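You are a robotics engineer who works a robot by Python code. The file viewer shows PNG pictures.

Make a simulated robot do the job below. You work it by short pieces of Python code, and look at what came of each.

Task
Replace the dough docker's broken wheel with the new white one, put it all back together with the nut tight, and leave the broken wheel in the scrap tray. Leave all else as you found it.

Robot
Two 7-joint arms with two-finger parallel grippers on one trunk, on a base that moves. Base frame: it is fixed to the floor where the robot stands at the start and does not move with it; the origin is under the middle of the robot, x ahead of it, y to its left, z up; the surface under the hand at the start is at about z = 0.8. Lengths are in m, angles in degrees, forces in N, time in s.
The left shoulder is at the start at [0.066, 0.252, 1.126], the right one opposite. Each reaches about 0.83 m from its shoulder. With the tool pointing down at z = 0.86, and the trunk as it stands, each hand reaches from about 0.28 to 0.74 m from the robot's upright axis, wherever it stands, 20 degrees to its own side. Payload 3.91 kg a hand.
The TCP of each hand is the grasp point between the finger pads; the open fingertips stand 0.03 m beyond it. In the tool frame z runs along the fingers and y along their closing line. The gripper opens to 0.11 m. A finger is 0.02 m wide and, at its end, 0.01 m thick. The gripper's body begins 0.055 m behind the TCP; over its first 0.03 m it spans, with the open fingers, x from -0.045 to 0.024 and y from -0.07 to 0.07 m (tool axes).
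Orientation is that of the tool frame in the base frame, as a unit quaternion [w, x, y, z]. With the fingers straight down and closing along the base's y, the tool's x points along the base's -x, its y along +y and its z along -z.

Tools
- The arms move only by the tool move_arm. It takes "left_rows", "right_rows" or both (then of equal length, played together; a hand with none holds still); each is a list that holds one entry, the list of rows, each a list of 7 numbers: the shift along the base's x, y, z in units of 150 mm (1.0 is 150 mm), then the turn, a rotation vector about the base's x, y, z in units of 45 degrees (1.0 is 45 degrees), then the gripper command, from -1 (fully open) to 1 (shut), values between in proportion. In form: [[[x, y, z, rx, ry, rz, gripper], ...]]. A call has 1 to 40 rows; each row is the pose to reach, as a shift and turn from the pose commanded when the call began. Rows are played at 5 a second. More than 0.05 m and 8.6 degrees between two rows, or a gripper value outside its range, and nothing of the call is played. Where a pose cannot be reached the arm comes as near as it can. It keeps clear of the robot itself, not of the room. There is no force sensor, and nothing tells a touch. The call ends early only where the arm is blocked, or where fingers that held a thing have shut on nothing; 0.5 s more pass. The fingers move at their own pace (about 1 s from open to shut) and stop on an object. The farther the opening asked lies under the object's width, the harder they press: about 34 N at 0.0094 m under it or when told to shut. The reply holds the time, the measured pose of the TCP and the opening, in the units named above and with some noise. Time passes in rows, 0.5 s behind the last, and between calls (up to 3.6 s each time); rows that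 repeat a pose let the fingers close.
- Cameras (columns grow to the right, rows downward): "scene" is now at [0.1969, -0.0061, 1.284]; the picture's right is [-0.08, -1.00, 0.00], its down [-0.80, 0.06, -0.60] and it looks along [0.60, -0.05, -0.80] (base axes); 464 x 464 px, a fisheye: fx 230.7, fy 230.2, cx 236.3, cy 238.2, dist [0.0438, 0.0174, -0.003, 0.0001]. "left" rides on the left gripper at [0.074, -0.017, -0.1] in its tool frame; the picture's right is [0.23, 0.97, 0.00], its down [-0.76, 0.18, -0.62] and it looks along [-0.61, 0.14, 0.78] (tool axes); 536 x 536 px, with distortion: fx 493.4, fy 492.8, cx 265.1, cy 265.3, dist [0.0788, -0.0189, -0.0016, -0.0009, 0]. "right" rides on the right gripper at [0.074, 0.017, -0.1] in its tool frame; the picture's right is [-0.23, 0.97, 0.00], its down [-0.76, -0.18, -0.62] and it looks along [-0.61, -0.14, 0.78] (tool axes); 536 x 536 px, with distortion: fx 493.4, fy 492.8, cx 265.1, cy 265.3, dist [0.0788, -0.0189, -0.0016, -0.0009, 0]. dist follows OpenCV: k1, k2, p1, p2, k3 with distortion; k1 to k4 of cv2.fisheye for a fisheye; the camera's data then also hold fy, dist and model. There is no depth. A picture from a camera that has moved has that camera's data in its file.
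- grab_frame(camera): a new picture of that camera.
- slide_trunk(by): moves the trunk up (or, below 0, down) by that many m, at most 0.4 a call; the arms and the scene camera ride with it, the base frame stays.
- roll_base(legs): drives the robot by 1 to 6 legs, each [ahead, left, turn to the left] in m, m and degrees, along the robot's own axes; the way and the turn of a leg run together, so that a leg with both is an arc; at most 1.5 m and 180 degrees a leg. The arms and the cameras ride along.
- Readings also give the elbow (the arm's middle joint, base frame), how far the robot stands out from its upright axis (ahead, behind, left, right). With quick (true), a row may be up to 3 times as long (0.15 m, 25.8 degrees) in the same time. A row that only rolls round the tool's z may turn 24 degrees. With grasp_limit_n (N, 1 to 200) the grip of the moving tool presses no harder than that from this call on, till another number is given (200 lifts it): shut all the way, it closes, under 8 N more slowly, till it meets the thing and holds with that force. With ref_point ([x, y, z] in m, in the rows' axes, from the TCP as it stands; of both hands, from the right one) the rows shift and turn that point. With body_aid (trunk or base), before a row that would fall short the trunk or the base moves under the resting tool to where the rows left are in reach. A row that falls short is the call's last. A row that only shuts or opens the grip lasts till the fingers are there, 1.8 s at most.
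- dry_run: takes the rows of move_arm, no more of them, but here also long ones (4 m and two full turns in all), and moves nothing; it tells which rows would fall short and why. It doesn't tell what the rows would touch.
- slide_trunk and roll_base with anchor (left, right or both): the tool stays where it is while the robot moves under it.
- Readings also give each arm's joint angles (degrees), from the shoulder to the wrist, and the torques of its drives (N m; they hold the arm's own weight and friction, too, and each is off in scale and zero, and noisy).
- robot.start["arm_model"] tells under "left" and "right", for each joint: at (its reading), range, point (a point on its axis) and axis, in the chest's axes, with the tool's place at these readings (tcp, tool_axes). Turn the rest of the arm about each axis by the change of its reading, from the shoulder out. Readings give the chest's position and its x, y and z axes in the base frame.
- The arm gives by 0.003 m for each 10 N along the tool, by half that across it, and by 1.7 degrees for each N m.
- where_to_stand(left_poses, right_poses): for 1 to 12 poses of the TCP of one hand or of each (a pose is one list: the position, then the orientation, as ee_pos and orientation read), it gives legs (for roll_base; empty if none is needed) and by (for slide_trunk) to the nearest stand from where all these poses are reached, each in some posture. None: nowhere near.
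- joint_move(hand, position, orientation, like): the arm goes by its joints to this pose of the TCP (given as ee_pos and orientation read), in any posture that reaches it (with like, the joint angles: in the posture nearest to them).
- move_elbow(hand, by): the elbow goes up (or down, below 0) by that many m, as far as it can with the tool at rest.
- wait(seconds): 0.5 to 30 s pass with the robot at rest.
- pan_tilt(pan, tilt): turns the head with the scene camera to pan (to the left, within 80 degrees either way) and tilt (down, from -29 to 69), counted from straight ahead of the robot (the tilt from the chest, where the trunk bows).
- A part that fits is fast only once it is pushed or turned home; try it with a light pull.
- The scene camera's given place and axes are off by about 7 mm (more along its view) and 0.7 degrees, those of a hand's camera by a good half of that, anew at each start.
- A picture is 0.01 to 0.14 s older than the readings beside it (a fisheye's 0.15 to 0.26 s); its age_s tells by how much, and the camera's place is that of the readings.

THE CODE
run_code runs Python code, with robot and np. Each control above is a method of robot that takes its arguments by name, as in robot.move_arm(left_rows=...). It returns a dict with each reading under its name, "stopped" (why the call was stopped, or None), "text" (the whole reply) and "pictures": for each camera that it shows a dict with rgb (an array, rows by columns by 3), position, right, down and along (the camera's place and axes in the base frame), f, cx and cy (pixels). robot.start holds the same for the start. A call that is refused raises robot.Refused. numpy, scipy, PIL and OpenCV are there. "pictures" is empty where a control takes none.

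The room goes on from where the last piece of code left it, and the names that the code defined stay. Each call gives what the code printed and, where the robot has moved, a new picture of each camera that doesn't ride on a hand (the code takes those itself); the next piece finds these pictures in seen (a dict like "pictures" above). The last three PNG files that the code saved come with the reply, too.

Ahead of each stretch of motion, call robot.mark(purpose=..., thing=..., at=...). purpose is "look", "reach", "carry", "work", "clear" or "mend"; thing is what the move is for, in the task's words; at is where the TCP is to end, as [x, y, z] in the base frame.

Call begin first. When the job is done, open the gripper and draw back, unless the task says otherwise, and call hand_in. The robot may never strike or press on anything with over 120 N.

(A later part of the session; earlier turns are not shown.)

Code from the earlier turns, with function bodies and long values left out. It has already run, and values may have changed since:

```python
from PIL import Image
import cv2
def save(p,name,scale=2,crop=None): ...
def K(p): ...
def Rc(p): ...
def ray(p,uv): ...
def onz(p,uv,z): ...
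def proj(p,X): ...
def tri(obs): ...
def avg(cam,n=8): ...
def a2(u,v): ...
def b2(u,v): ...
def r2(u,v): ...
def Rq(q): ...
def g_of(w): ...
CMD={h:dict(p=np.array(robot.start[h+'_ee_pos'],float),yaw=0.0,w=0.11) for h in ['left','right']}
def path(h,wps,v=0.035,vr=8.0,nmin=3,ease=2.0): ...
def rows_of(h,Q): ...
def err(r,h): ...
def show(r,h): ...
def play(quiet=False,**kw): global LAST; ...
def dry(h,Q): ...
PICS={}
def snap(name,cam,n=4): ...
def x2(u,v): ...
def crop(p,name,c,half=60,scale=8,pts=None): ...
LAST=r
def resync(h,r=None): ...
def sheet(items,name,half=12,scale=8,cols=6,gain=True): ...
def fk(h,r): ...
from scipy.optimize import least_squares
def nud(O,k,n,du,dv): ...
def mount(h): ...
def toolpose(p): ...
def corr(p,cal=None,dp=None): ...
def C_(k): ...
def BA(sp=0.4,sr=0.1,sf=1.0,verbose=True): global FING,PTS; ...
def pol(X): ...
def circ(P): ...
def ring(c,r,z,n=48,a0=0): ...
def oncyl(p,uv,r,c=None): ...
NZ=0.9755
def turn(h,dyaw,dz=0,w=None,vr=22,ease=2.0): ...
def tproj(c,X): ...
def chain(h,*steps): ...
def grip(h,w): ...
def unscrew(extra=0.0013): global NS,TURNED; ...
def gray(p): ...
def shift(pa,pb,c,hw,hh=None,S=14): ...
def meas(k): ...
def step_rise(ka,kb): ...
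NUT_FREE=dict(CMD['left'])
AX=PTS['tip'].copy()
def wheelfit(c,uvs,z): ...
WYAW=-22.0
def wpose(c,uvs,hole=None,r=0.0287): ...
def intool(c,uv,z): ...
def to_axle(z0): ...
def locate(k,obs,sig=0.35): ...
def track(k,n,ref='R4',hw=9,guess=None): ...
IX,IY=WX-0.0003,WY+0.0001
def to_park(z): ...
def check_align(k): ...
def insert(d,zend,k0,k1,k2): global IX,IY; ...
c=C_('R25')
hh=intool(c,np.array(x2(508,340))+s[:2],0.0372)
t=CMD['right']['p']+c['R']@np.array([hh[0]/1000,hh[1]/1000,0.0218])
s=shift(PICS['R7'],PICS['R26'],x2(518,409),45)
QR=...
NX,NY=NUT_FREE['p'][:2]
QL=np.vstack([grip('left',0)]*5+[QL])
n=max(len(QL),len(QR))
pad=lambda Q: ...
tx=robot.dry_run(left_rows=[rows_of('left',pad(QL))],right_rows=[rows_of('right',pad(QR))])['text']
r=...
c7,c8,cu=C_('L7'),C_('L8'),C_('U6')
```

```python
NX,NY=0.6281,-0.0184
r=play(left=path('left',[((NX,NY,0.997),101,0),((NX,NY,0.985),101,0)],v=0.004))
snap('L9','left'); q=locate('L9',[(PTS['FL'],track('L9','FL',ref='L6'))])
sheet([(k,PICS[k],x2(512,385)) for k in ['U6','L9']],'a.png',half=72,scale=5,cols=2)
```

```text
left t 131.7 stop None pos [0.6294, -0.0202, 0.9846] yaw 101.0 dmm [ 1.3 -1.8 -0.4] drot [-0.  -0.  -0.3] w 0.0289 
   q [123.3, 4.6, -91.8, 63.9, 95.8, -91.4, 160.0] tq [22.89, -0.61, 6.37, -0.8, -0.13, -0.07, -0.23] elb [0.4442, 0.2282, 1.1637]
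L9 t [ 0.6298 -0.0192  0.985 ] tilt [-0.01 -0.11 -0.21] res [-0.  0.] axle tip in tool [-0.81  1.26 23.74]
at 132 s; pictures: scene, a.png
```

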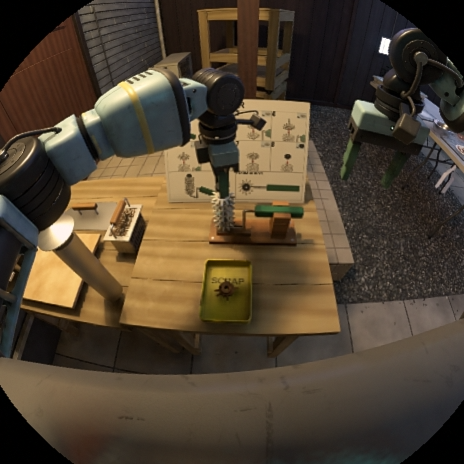

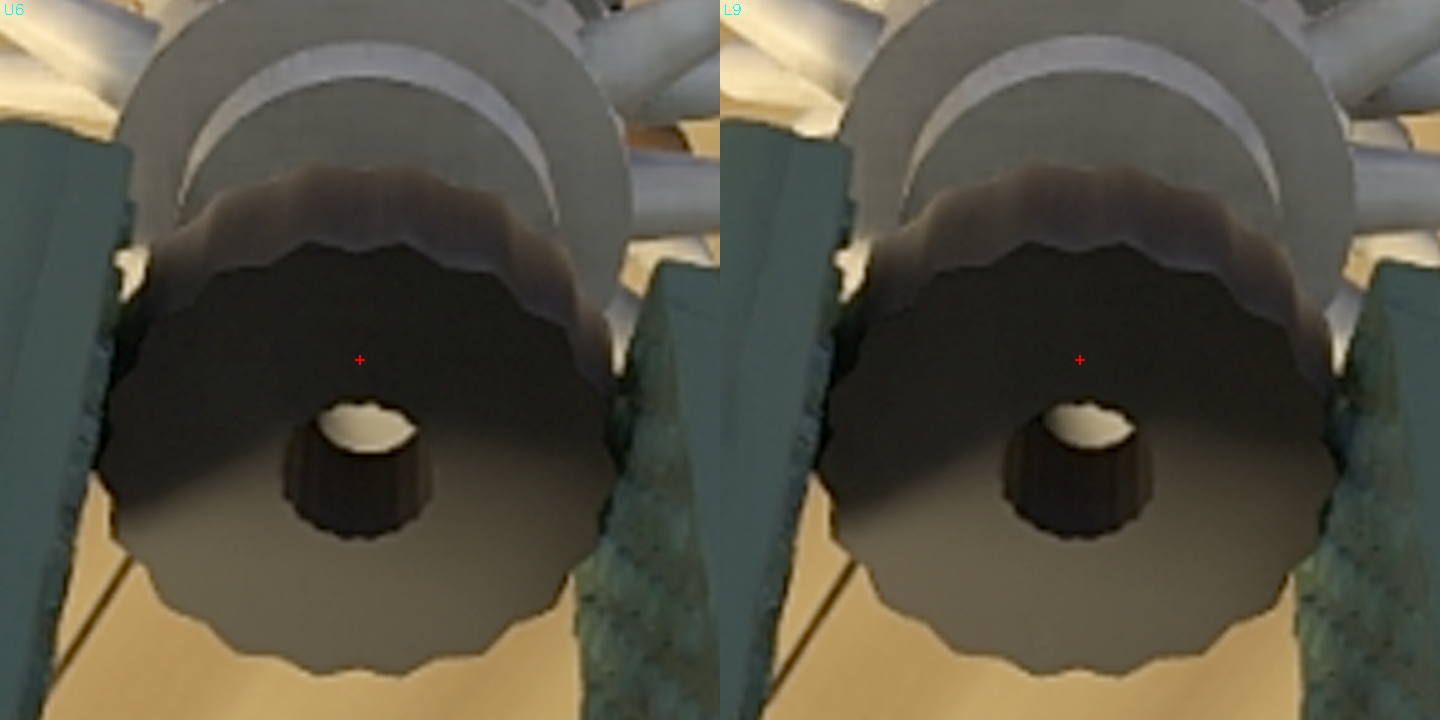

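```python
NX,NY=0.6277,-0.0183
robot.mark(purpose='work',thing='nut',at=[NX,NY,0.9784])
Q=chain('left',lambda:path('left',[((NX,NY,0.9795),101,0)],v=0.004),lambda:turn('left',-320,-0.0011,vr=20,ease=3))
r=play(left=Q)
snap('T1','left'); print(toolpose(PICS['T1'])[0])
sheet([(k,PICS[k],x2(512,385)) for k in ['L5','T1']],'a.png',half=72,scale=5,cols=2)
```

```text
left t 136.5 stop None pos [0.6269, -0.0189, 0.9787] yaw -219.0 dmm [-0.8 -0.6  0.3] drot [-0.3 -0.1 -0.2] w 0.0289 
   q [120.1, 5.1, -87.2, 64.8, 91.1, -93.6, -159.3] tq [19.61, -0.03, 5.48, 0.37, -0.11, -0.02, -0.26] elb [0.4489, 0.2326, 1.1488]
[ 0.6284 -0.0185  0.9805]
at 136 s; pictures: scene, a.png
```

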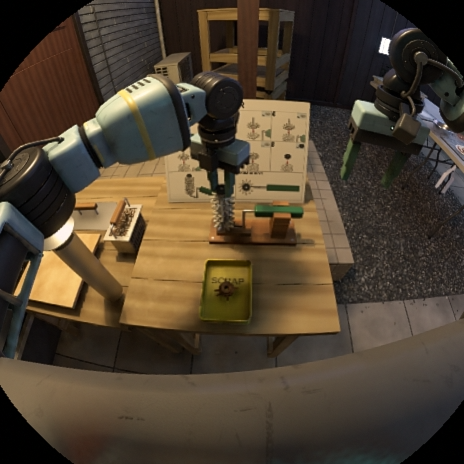

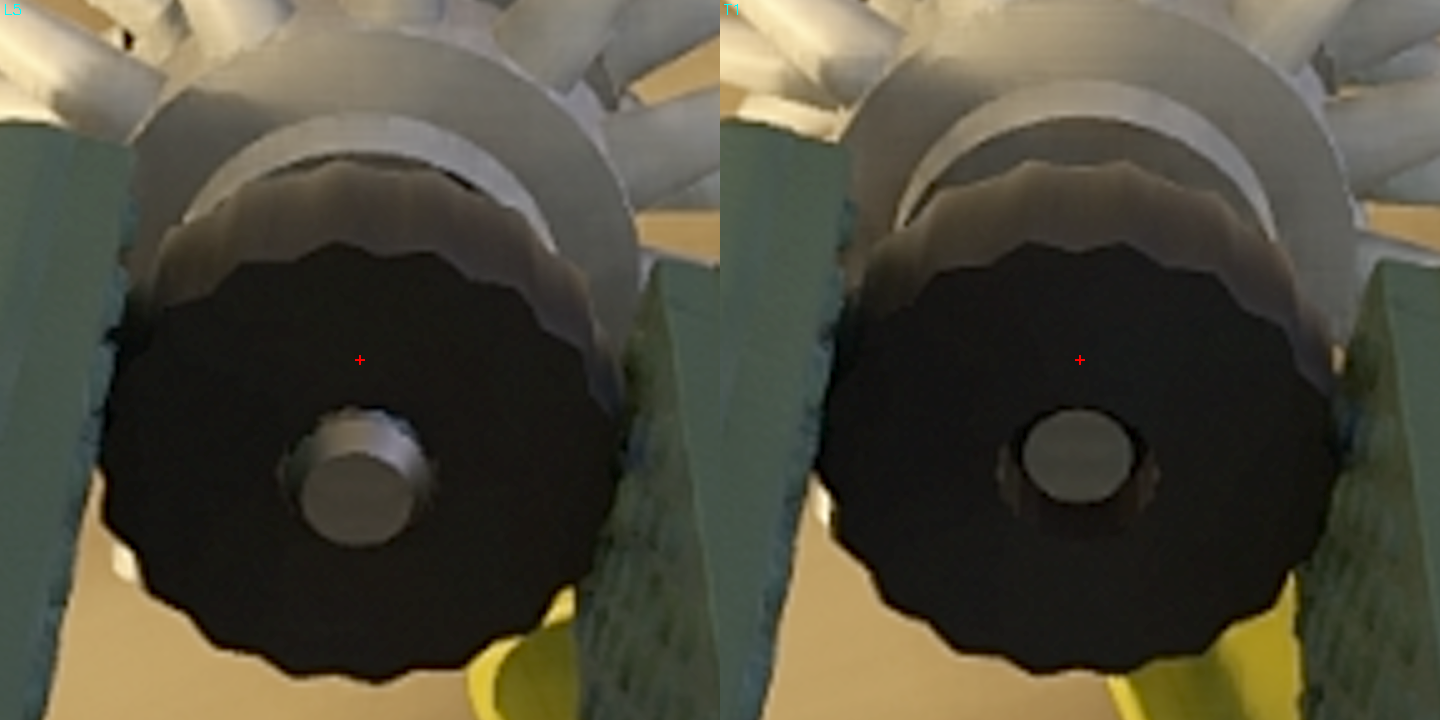

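```python
from scipy.ndimage import map_coordinates,gaussian_filter
def edgefit(p,c,rx,ry,angs,sign,span=4):
    G=gaussian_filter(gray(p),0.6); c=np.array(c,float)
    for it in range(3):
        P=[]
        for a in np.radians(angs):
            d=np.array([np.cos(a),np.sin(a)]); s=np.linspace(-span,span,81); X=c+np.array([rx,ry])*d+s[:,None]*d
            v=map_coordinates(G,X[:,::-1].T,order=3); P.append((d,s[np.argmax(sign*np.gradient(v))]))
        A=np.array([x[0] for x in P]);b=np.array([x[1] for x in P]); c=c+least_squares(lambda x:A@x-b,[0,0],loss='soft_l1',f_scale=0.7).x
    return c
def rise(k,guess):
    p=PICS[k]; n=edgefit(p,(256.5,213),52,43.5,np.r_[np.arange(40,141,2)],1,span=6)
    t=edgefit(p,n+[-1,6.5-2*guess],11.2,9.6,np.arange(-10,191,5),-1,span=3); return n,t,(t-n)[1]
B0=rise('L5',0);print(B0); b=rise('T1',4);print(b,(B0[2]-b[2])/2.0)
for k,g in [('U1',1.1),('U2',2.2),('U3',3.3),('U4',4.4),('U5',5.5)]: print(k,(B0[2]-rise(k,g)[2])/2)
RISE=(B0[2]-b[2])/2; NT=1
def screw(ang=320,back=None):
    global RISE,NT
    h='left'; z0=NZ+RISE/1000; back=101-CMD[h]['yaw'] if back is None else back
    robot.mark(purpose='work',thing='nut',at=[NX,NY,z0-ang/360*0.00125])
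    Q=chain(h,lambda:grip(h,0.042),lambda:turn(h,back,z0-CMD[h]['p'][2],vr=23),lambda:grip(h,0.0),lambda:turn(h,-ang,-ang/360*0.00125-0.0002,vr=23))
    r=play(left=Q); NT+=1; k='T%d'%NT; snap(k,'left'); b=rise(k,RISE-ang/360*1.25); RISE=(B0[2]-b[2])/2; print(k,b,'rise',RISE)
screw()
sheet([(k,PICS[k],x2(512,385)) for k in ['T1','T2']],'a.png',half=72,scale=5,cols=2)
```

```text
(array([256.1755, 212.837 ]), array([255.3344, 219.6856]), np.float64(6.8485548029153165))
(array([255.9198, 211.6703]), array([255.4263, 210.9096]), np.float64(-0.7607942086145556)) 3.804674505764936
U1 1.1493816443847606
U2 2.145782792181336
U3 3.212638681367352
U4 4.362449683413772
U5 5.4537779929986385
left t 144.5 stop None pos [0.6276, -0.0188, 0.9787] yaw -219.0 dmm [-0.1 -0.5  0.7] drot [ 0.2 -0.2 -0. ] w 0.0289 
   q [120.1, 4.9, -87.5, 64.6, 91.1, -93.5, -159.3] tq [22.51, -0.98, 6.46, -0.31, -0.15, -0.25, -0.22] elb [0.4469, 0.2306, 1.1501]
T2 (array([256.0693, 212.3119]), array([255.4124, 213.6703]), np.float64(1.358454225656061)) rise 2.7450502886296277
at 144 s; pictures: scene, a.png
```

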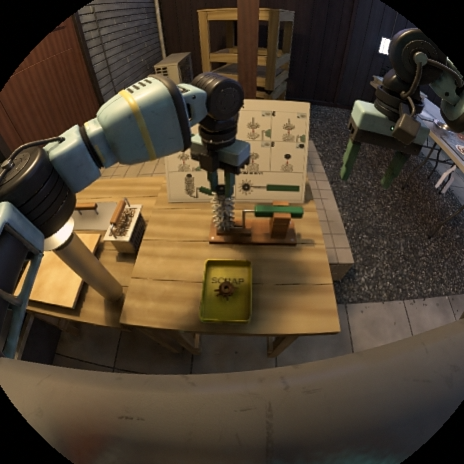

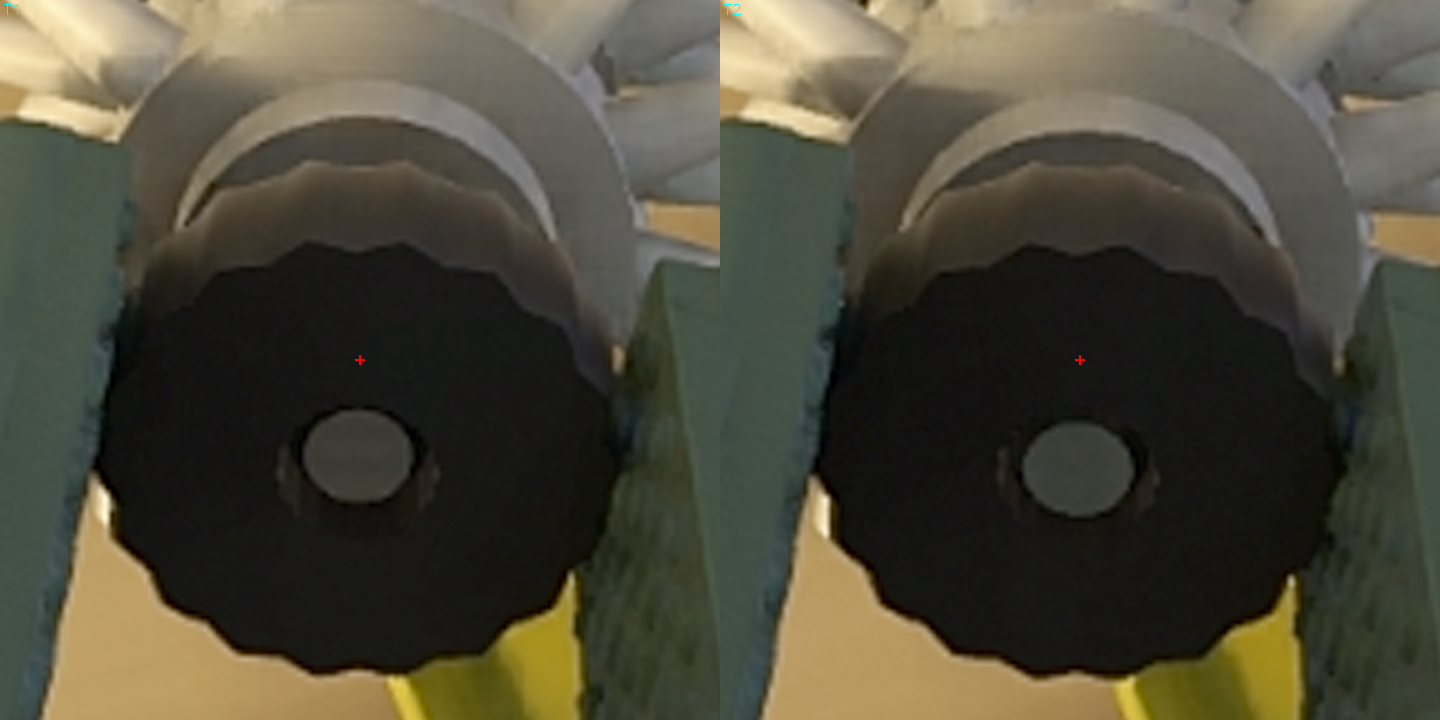

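```python
for i in range(2):
    if RISE>1.35 and not LAST['stopped']: screw()
sheet([(k,PICS[k],x2(512,385)) for k in ['L5','T%d'%NT]],'a.png',half=72,scale=5,cols=2)
```

```text
left t 152.5 stop None pos [0.6275, -0.0191, 0.9765] yaw -219.0 dmm [-0.2 -0.8 -0.4] drot [-0.2  0.2  0.1] w 0.0283 
   q [119.6, 4.9, -87.2, 64.3, 91.0, -93.7, -159.4] tq [23.27, -1.29, 6.95, -0.04, -0.24, 0.0, -0.28] elb [0.4498, 0.2278, 1.1483]
T3 (array([256.2525, 211.6011]), array([255.5725, 215.112 ]), np.float64(3.5108956094516657)) rise 1.6688295967318254
left t 160.5 stop None pos [0.6292, -0.0183, 0.9751] yaw -219.0 dmm [ 1.5  0.  -0.8] drot [ 0.  -0.3  0.1] w 0.0283 
   q [119.6, 4.9, -87.6, 64.6, 90.8, -93.3, -159.2] tq [22.81, -0.64, 7.13, -0.41, -0.25, -0.11, -0.19] elb [0.4459, 0.2307, 1.1463]
T4 (array([256.1519, 212.8918]), array([255.2738, 218.7231]), np.float64(5.831334606577684)) rise 0.5086100981688162
at 160 s; pictures: scene, a.png
```

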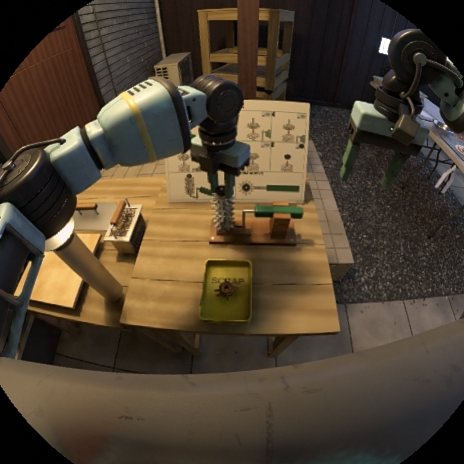

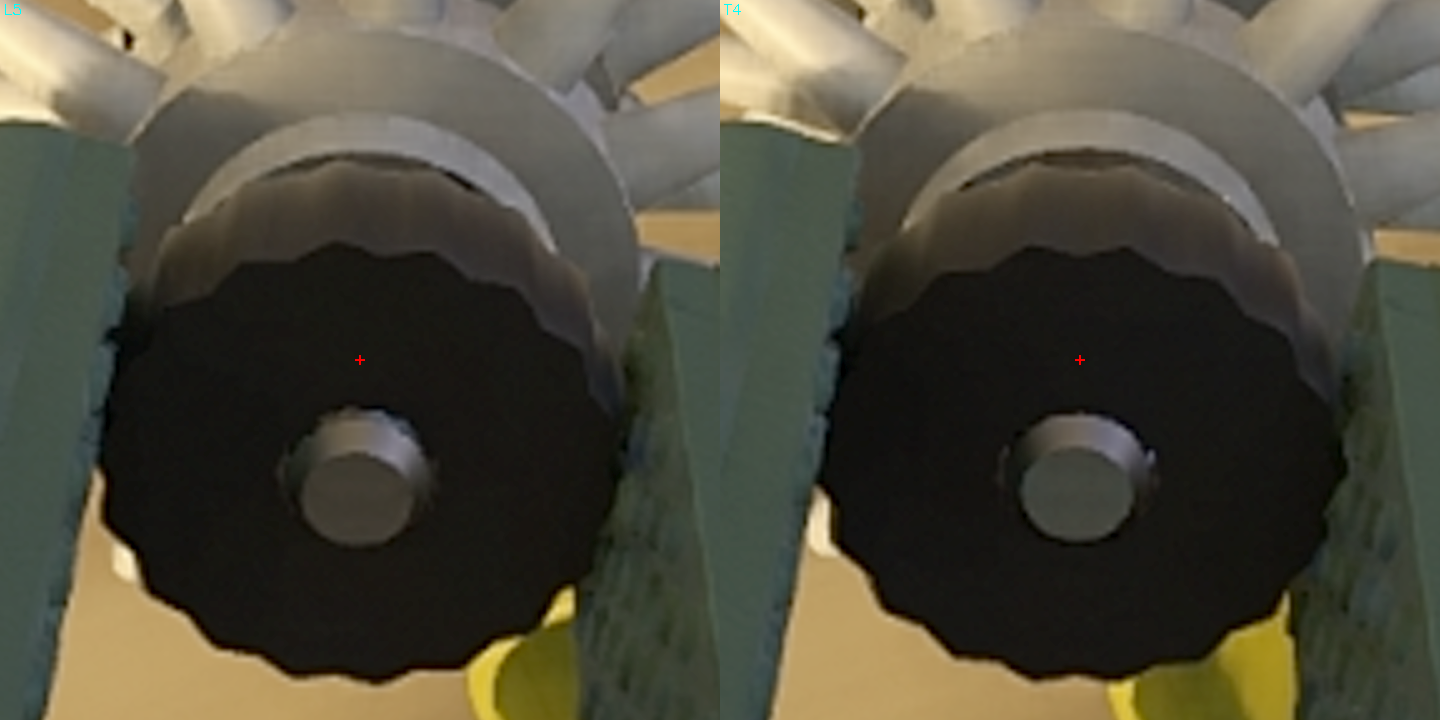

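```python
def lobe(k):
    """phase of the 18 lobes in the tool frame, degrees mod 20"""
    p=PICS[k];c=C_(k);G=gaussian_filter(gray(p),0.6)
    n=edgefit(p,(256.5,213),52,43.5,np.arange(40,141,2),1,span=6); ctr=intool(c,n+[0,3],0.0165)/1000
    A=np.radians(np.arange(125,216,1.0)); R_=np.linspace(0.0125,0.0175,101); rr=[]
    for a in A:
        uv=tproj(c,ctr+R_[:,None]*[np.cos(a),np.sin(a),0]); v=map_coordinates(G,uv[:,::-1].T,order=3); rr.append(R_[np.argmax(np.gradient(v))])
    M=np.c_[np.cos(18*A),np.sin(18*A),np.ones_like(A),np.cos(A),np.sin(A)]; x=least_squares(lambda x:M@x-np.array(rr)*1000,np.r_[0,0,15,0,0],loss='soft_l1',f_scale=0.1).x
    return round(np.degrees(np.arctan2(x[1],x[0]))/18%20,1),round(np.hypot(x[0],x[1]),2)
print([(k,lobe(k)) for k in ['L5','U1','U2','U6','T1','T2','T3','T4']])
screw(145,240); print(lobe('T5'))
sheet([(k,PICS[k],x2(512,385)) for k in ['L5','T5']],'a.png',half=72,scale=5,cols=2)
```

```text
[('L5', (np.float64(4.0), np.float64(0.34))), ('U1', (np.float64(17.2), np.float64(0.35))), ('U2', (np.float64(17.5), np.float64(0.32))), ('U6', (np.float64(18.2), np.float64(0.33))), ('T1', (np.float64(18.2), np.float64(0.32))), ('T2', (np.float64(18.7), np.float64(0.33))), ('T3', (np.float64(18.7), np.float64(0.32))), ('T4', (np.float64(19.0), np.float64(0.33)))]
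left t 166.1 stop None pos [0.629, -0.0182, 0.9748] yaw -124.0 dmm [ 1.3  0.1 -0.5] drot [ 0.3 -0.2 -0.2] w 0.0271 
   q [120.6, 4.9, -89.0, 64.7, 92.1, -92.6, -64.4] tq [22.54, 0.15, 6.43, -0.12, -0.1, -0.24, -0.31] elb [0.4458, 0.2299, 1.1509]
T5 (array([257.1336, 213.9383]), array([255.2508, 219.6222]), np.float64(5.683974964599116)) rise 0.5822899191581001
(np.float64(18.2), np.float64(0.55))
at 166 s; pictures: scene, a.png
```

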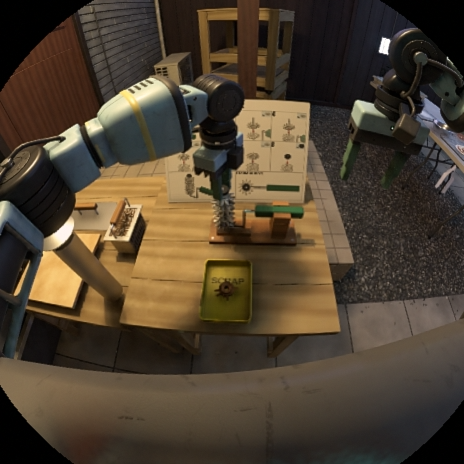

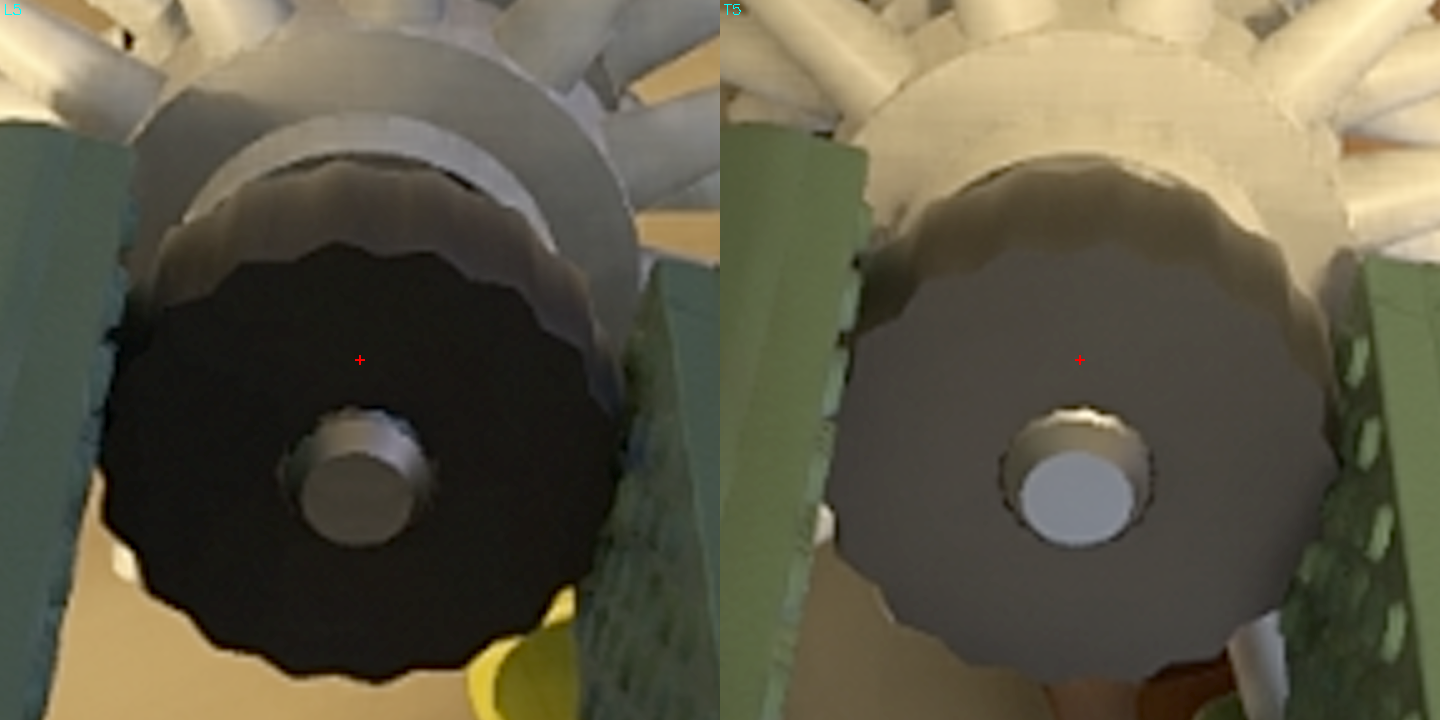

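```python
r=play(left=turn('left',-15,0,vr=5))
snap('T6','left')
sheet([(k,PICS[k],x2(512,385)) for k in ['T5','T6']],'a.png',half=72,scale=5,cols=2)
sheet([(k,PICS[k],(268,268)) for k in ['T5','T6']],'b.png',half=268,scale=1,cols=2)
```

```text
left t 167.4 stop None pos [0.6297, -0.0181, 0.9747] yaw -139.0 dmm [ 2.   0.2 -0.6] drot [0.1 0.  0.6] w 0.0269 
   q [120.1, 4.7, -88.2, 64.1, 91.5, -93.1, -79.1] tq [22.72, -1.28, 6.67, 0.4, -0.08, -0.18, -0.54] elb [0.448, 0.231, 1.148]
at 167 s; pictures: scene, a.png, b.png
```

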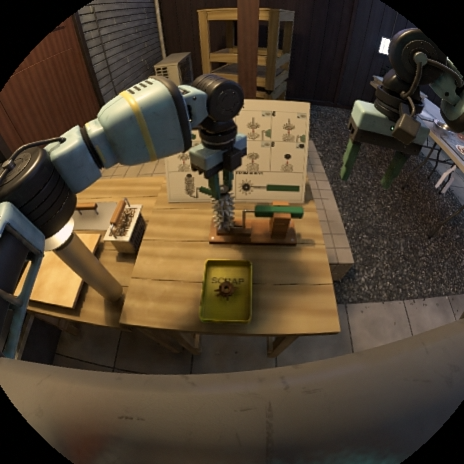

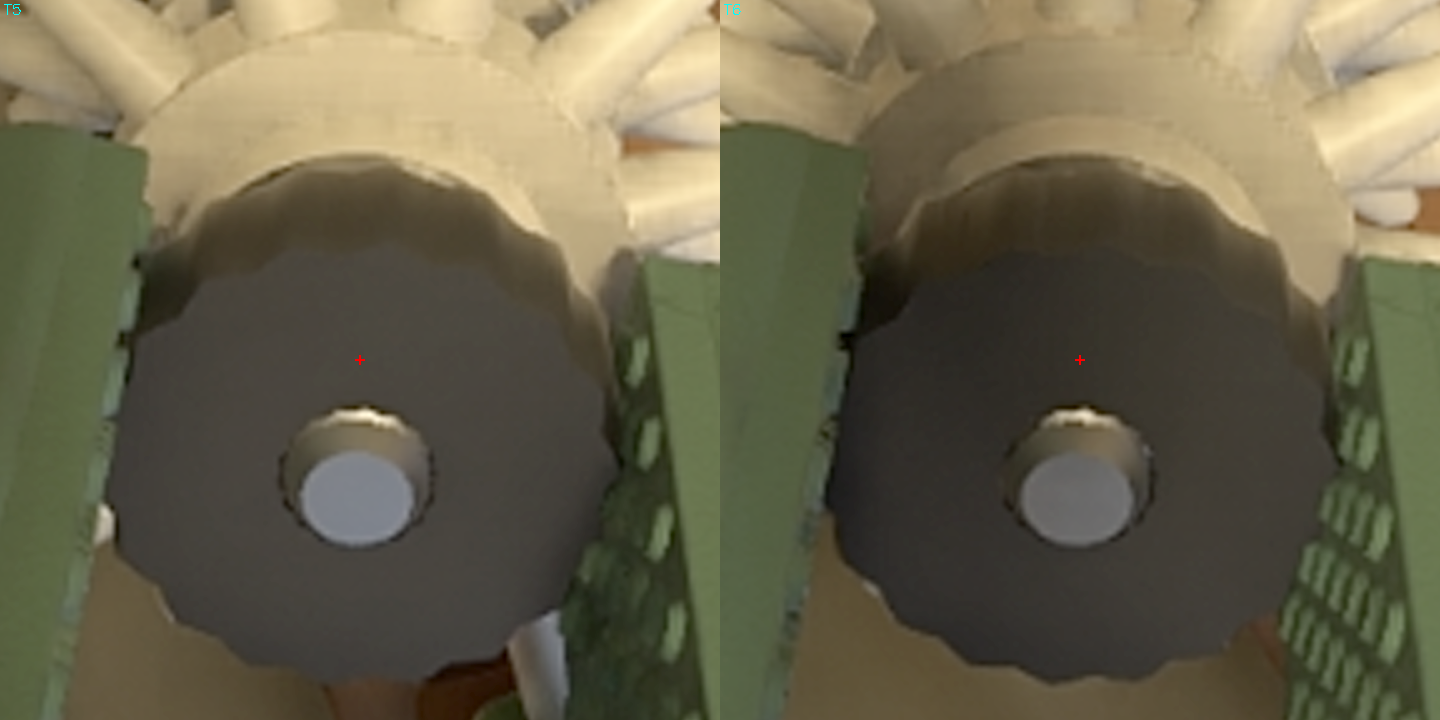

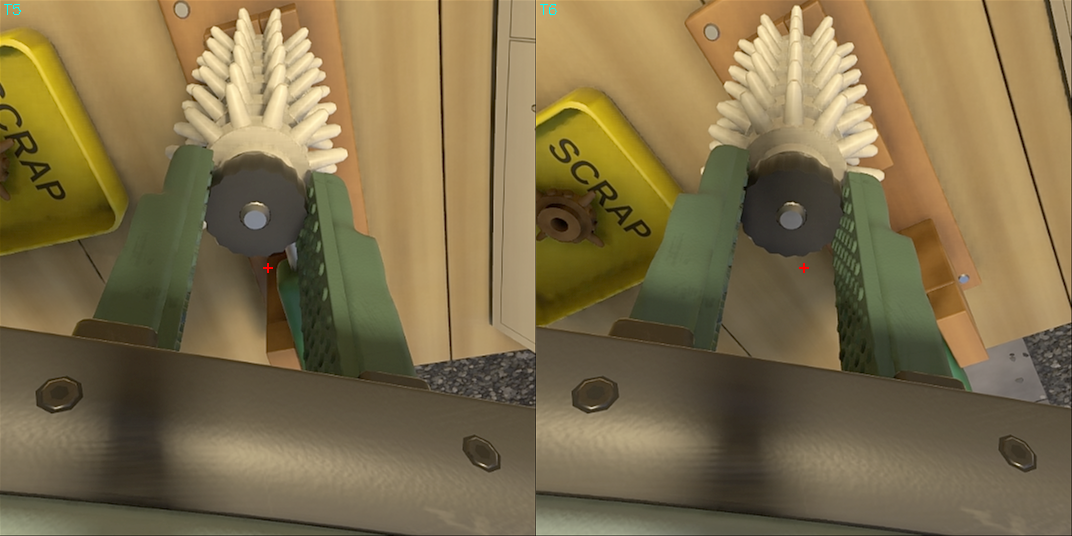

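```python
r=play(left=turn('left',-12,0,vr=4))
snap('T7','left')
def unwrap(k):
    p=PICS[k];c=C_(k); ctr=intool(c,x2(511,439),0.0135)/1000+[0,0,0.003]
    A=np.radians(np.arange(-90,270,0.3)); R_=np.linspace(0.012,0.018,60)
    X=ctr+(R_[:,None,None]*np.stack([np.cos(A),np.sin(A),0*A],1)[None]).reshape(-1,3); uv=tproj(c,X).reshape(60,-1,2).astype(np.float32)
    im=cv2.remap(p['rgb'],uv[...,0],uv[...,1],cv2.INTER_CUBIC); im=np.clip(255*(im/np.percentile(im,90))**0.8,0,255).astype(np.uint8)
    for a in range(-80,270,20): im[:8,int((a+90)/0.3)]=(255,0,0)
    cv2.putText(im,k,(3,25),0,0.5,(0,255,255),1); return cv2.resize(im,None,fx=1,fy=2)
Image.fromarray(np.vstack([unwrap(k) for k in ['L5','U1','T4','T5','T6','T7']])).save('b.png')
sheet([(k,PICS[k],x2(512,385)) for k in ['T6','T7']],'a.png',half=72,scale=5,cols=2)
```

```text
left t 168.7 stop None pos [0.6295, -0.0182, 0.9747] yaw -151.0 dmm [ 1.8  0.1 -0.6] drot [0.  0.  1.6] w 0.0274 
   q [119.8, 4.8, -87.5, 64.3, 91.0, -93.5, -90.0] tq [22.32, -1.72, 6.48, 1.05, 0.33, -0.53, -1.1] elb [0.4453, 0.2288, 1.1479]
at 169 s; pictures: scene, b.png, a.png
```

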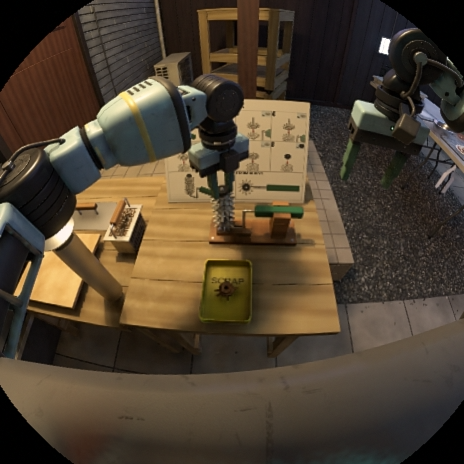

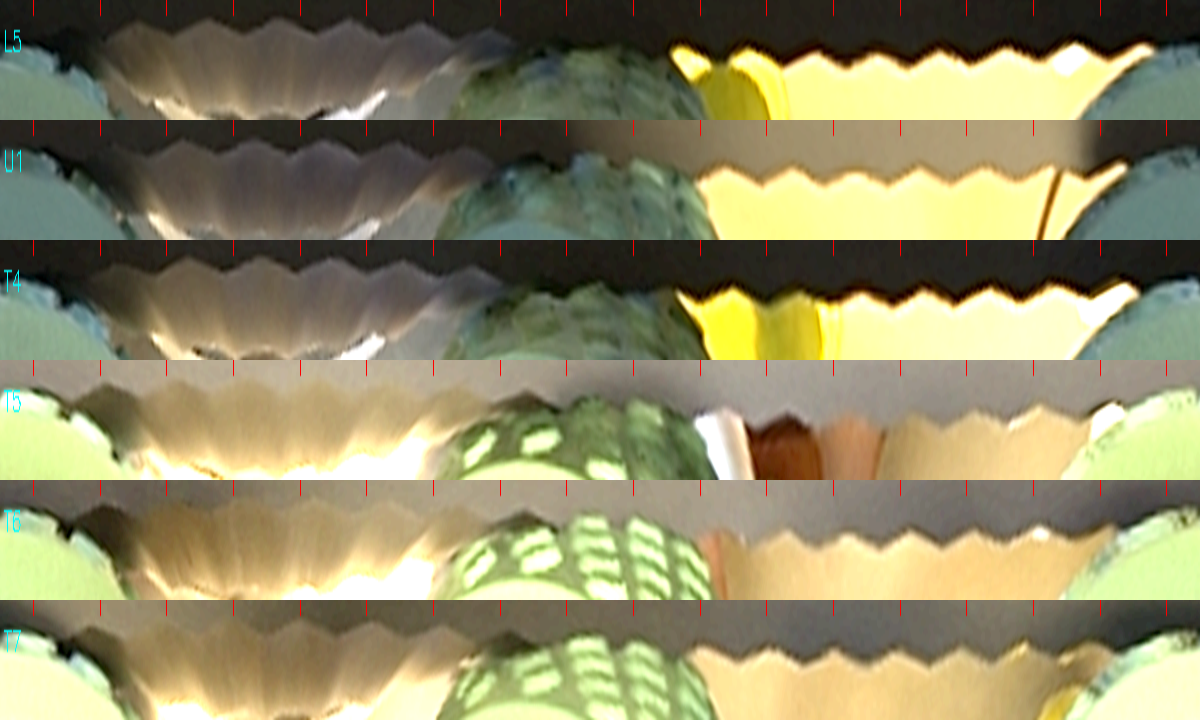

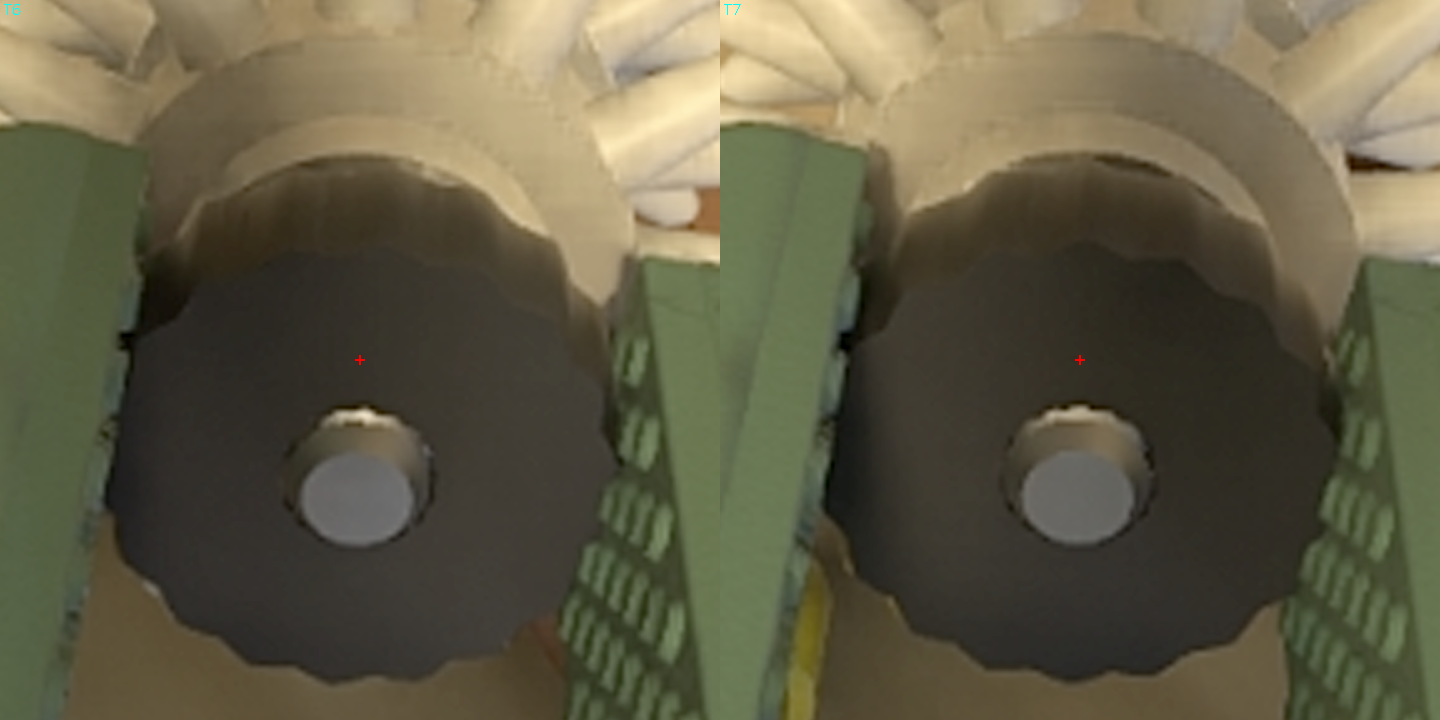

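```python
r=play(left=turn('left',-8,0,vr=4))
snap('T8','left')
Image.fromarray(np.vstack([unwrap(k) for k in ['T6','T7','T8']])).save('b.png')
sheet([(k,PICS[k],(268,268)) for k in ['T7','T8']],'a.png',half=268,scale=1,cols=2)
print([lobe(k) for k in ['T6','T7','T8']])
```

```text
left t 169.8 stop None pos [0.6297, -0.0183, 0.9747] yaw -159.0 dmm [ 2.   0.  -0.6] drot [-0.1 -0.   0.9] w 0.0281 
   q [119.5, 4.8, -87.2, 64.3, 90.6, -93.6, -98.6] tq [23.04, -1.48, 6.55, 0.39, -0.16, -0.13, -0.89] elb [0.4484, 0.2298, 1.1454]
[(np.float64(15.4), np.float64(0.34)), (np.float64(10.3), np.float64(0.33)), (np.float64(1.7), np.float64(0.32))]
at 170 s; pictures: scene, b.png, a.png
```

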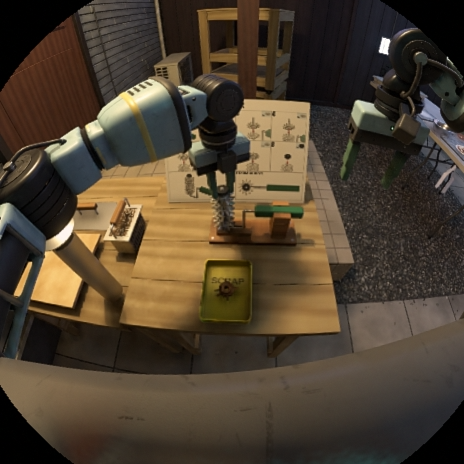

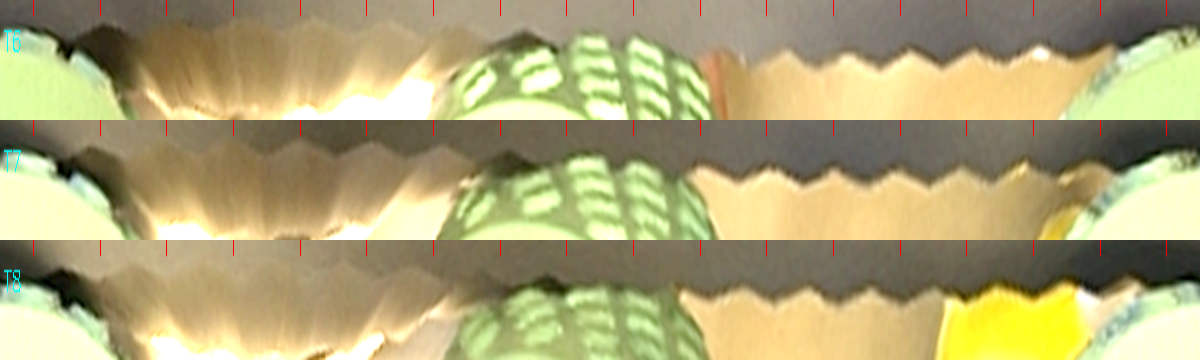

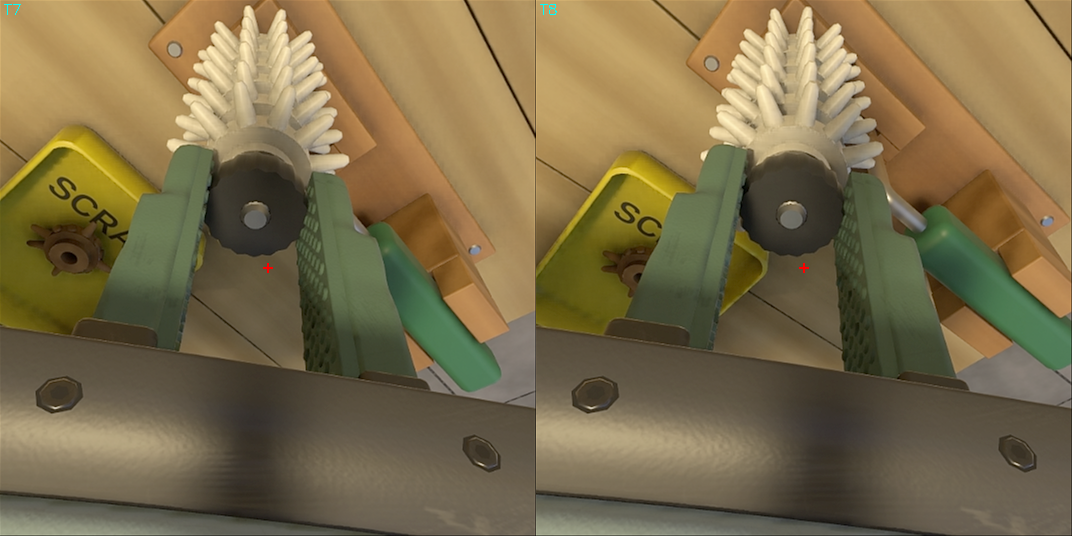

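```python
robot.mark(purpose='clear',thing='nut',at=[0.56,0.16,1.11])
Q=chain('left',lambda:grip('left',0.06),lambda:path('left',[((NX,NY,1.012),-156,0.066,0.02),((0.61,0.03,1.07),-132,0.09),((0.56,0.16,1.11),-85,0.11)],v=0.035))
dry('left',Q)
r=play(left=Q)
save(snap('LE','left'),'l.png',2)
SE=snap('SE','scene',8)
Image.fromarray(np.hstack([cv2.resize(p['rgb'][90:340,10:350],None,fx=2.6,fy=2.6,interpolation=cv2.INTER_CUBIC) for p in (PICS['S2'],SE)])).save('a.png')
c=C_('LE'); crop(c,'b.png',proj(c,[AX[0],AX[1]-0.01,0.9]),70,7,pts=proj(c,np.array([AX,PTS['FL'],PTS['NL'],[0.6192,-0.0935,0.8897]])))
```

```text
every row is in reach
left t 173.7 stop None pos [0.56, 0.1609, 1.1098] yaw -85.0 dmm [ 0.   0.9 -0.2] drot [ 0.  -0.2 -0.1] w 0.1092 
   q [135.1, 36.0, -85.6, 93.8, 105.6, -103.5, -24.9] tq [18.99, -1.65, 7.25, -1.69, -0.23, 0.1, -0.16] elb [0.3851, 0.402, 1.2197]
at 174 s; pictures: scene, l.png, a.png, b.png
```

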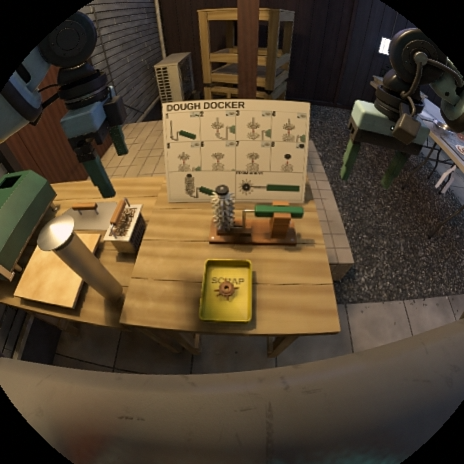

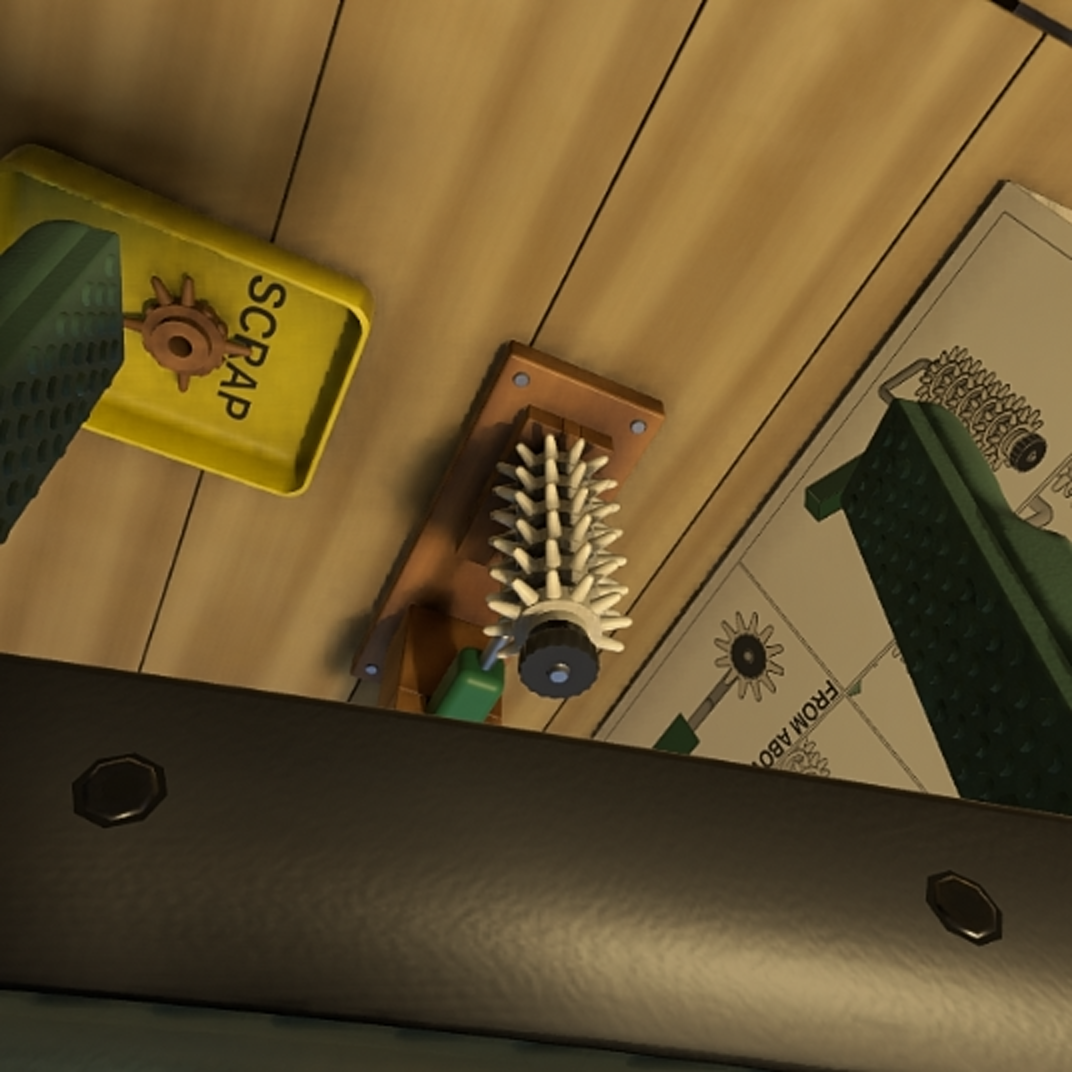

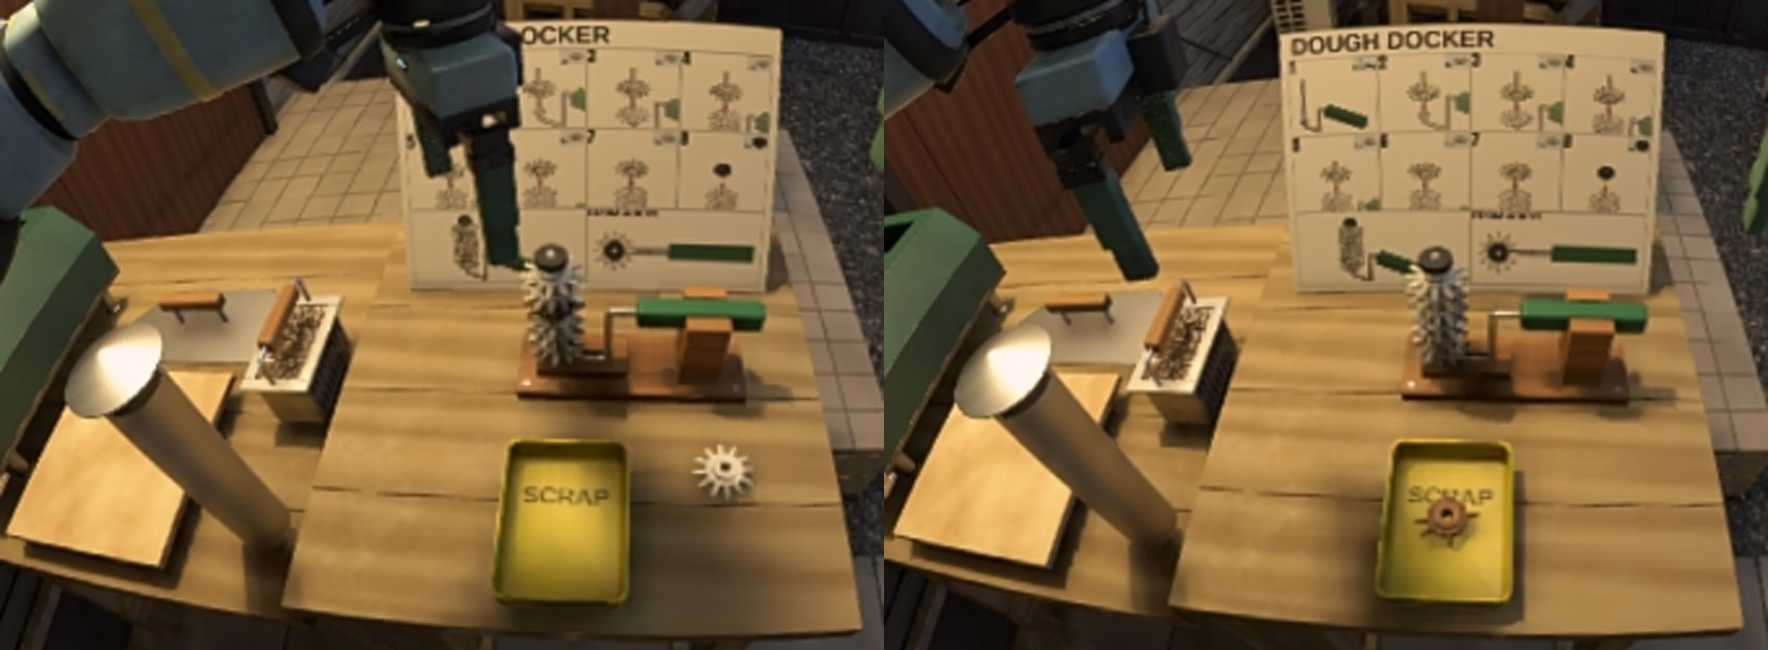

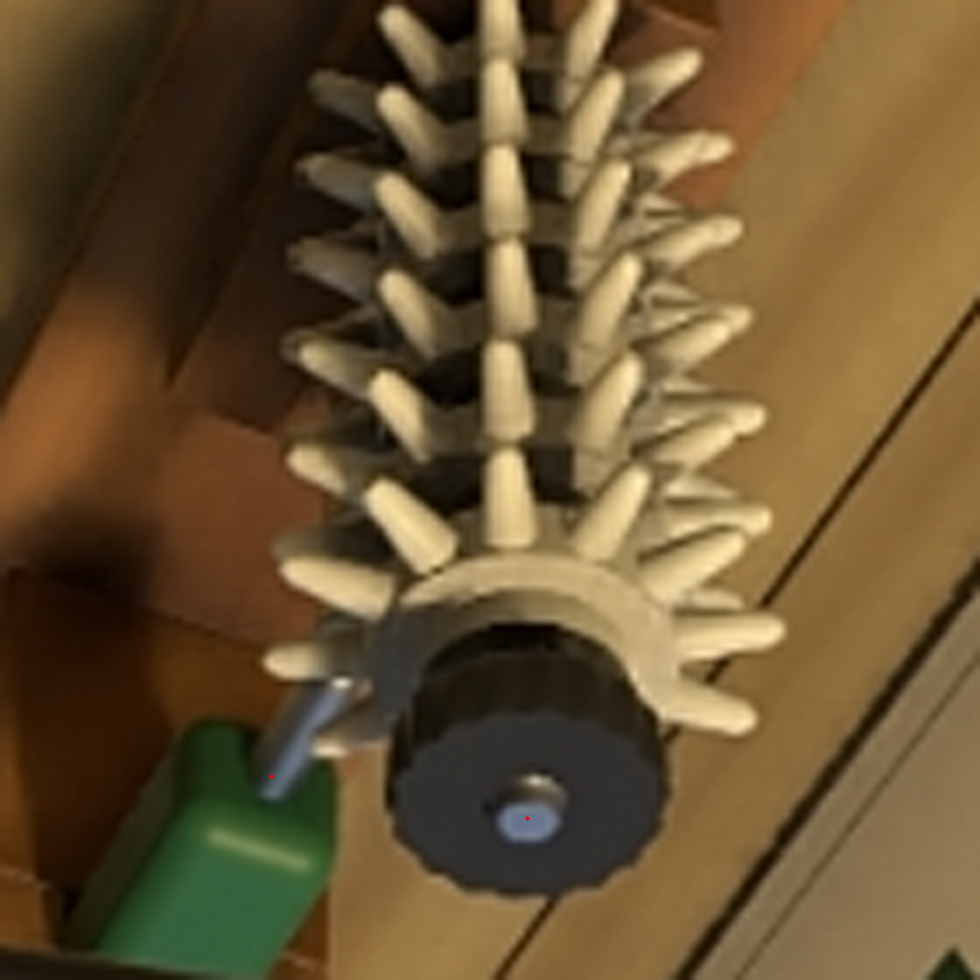

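Request:
hand_in()

```text
Handed in.
```

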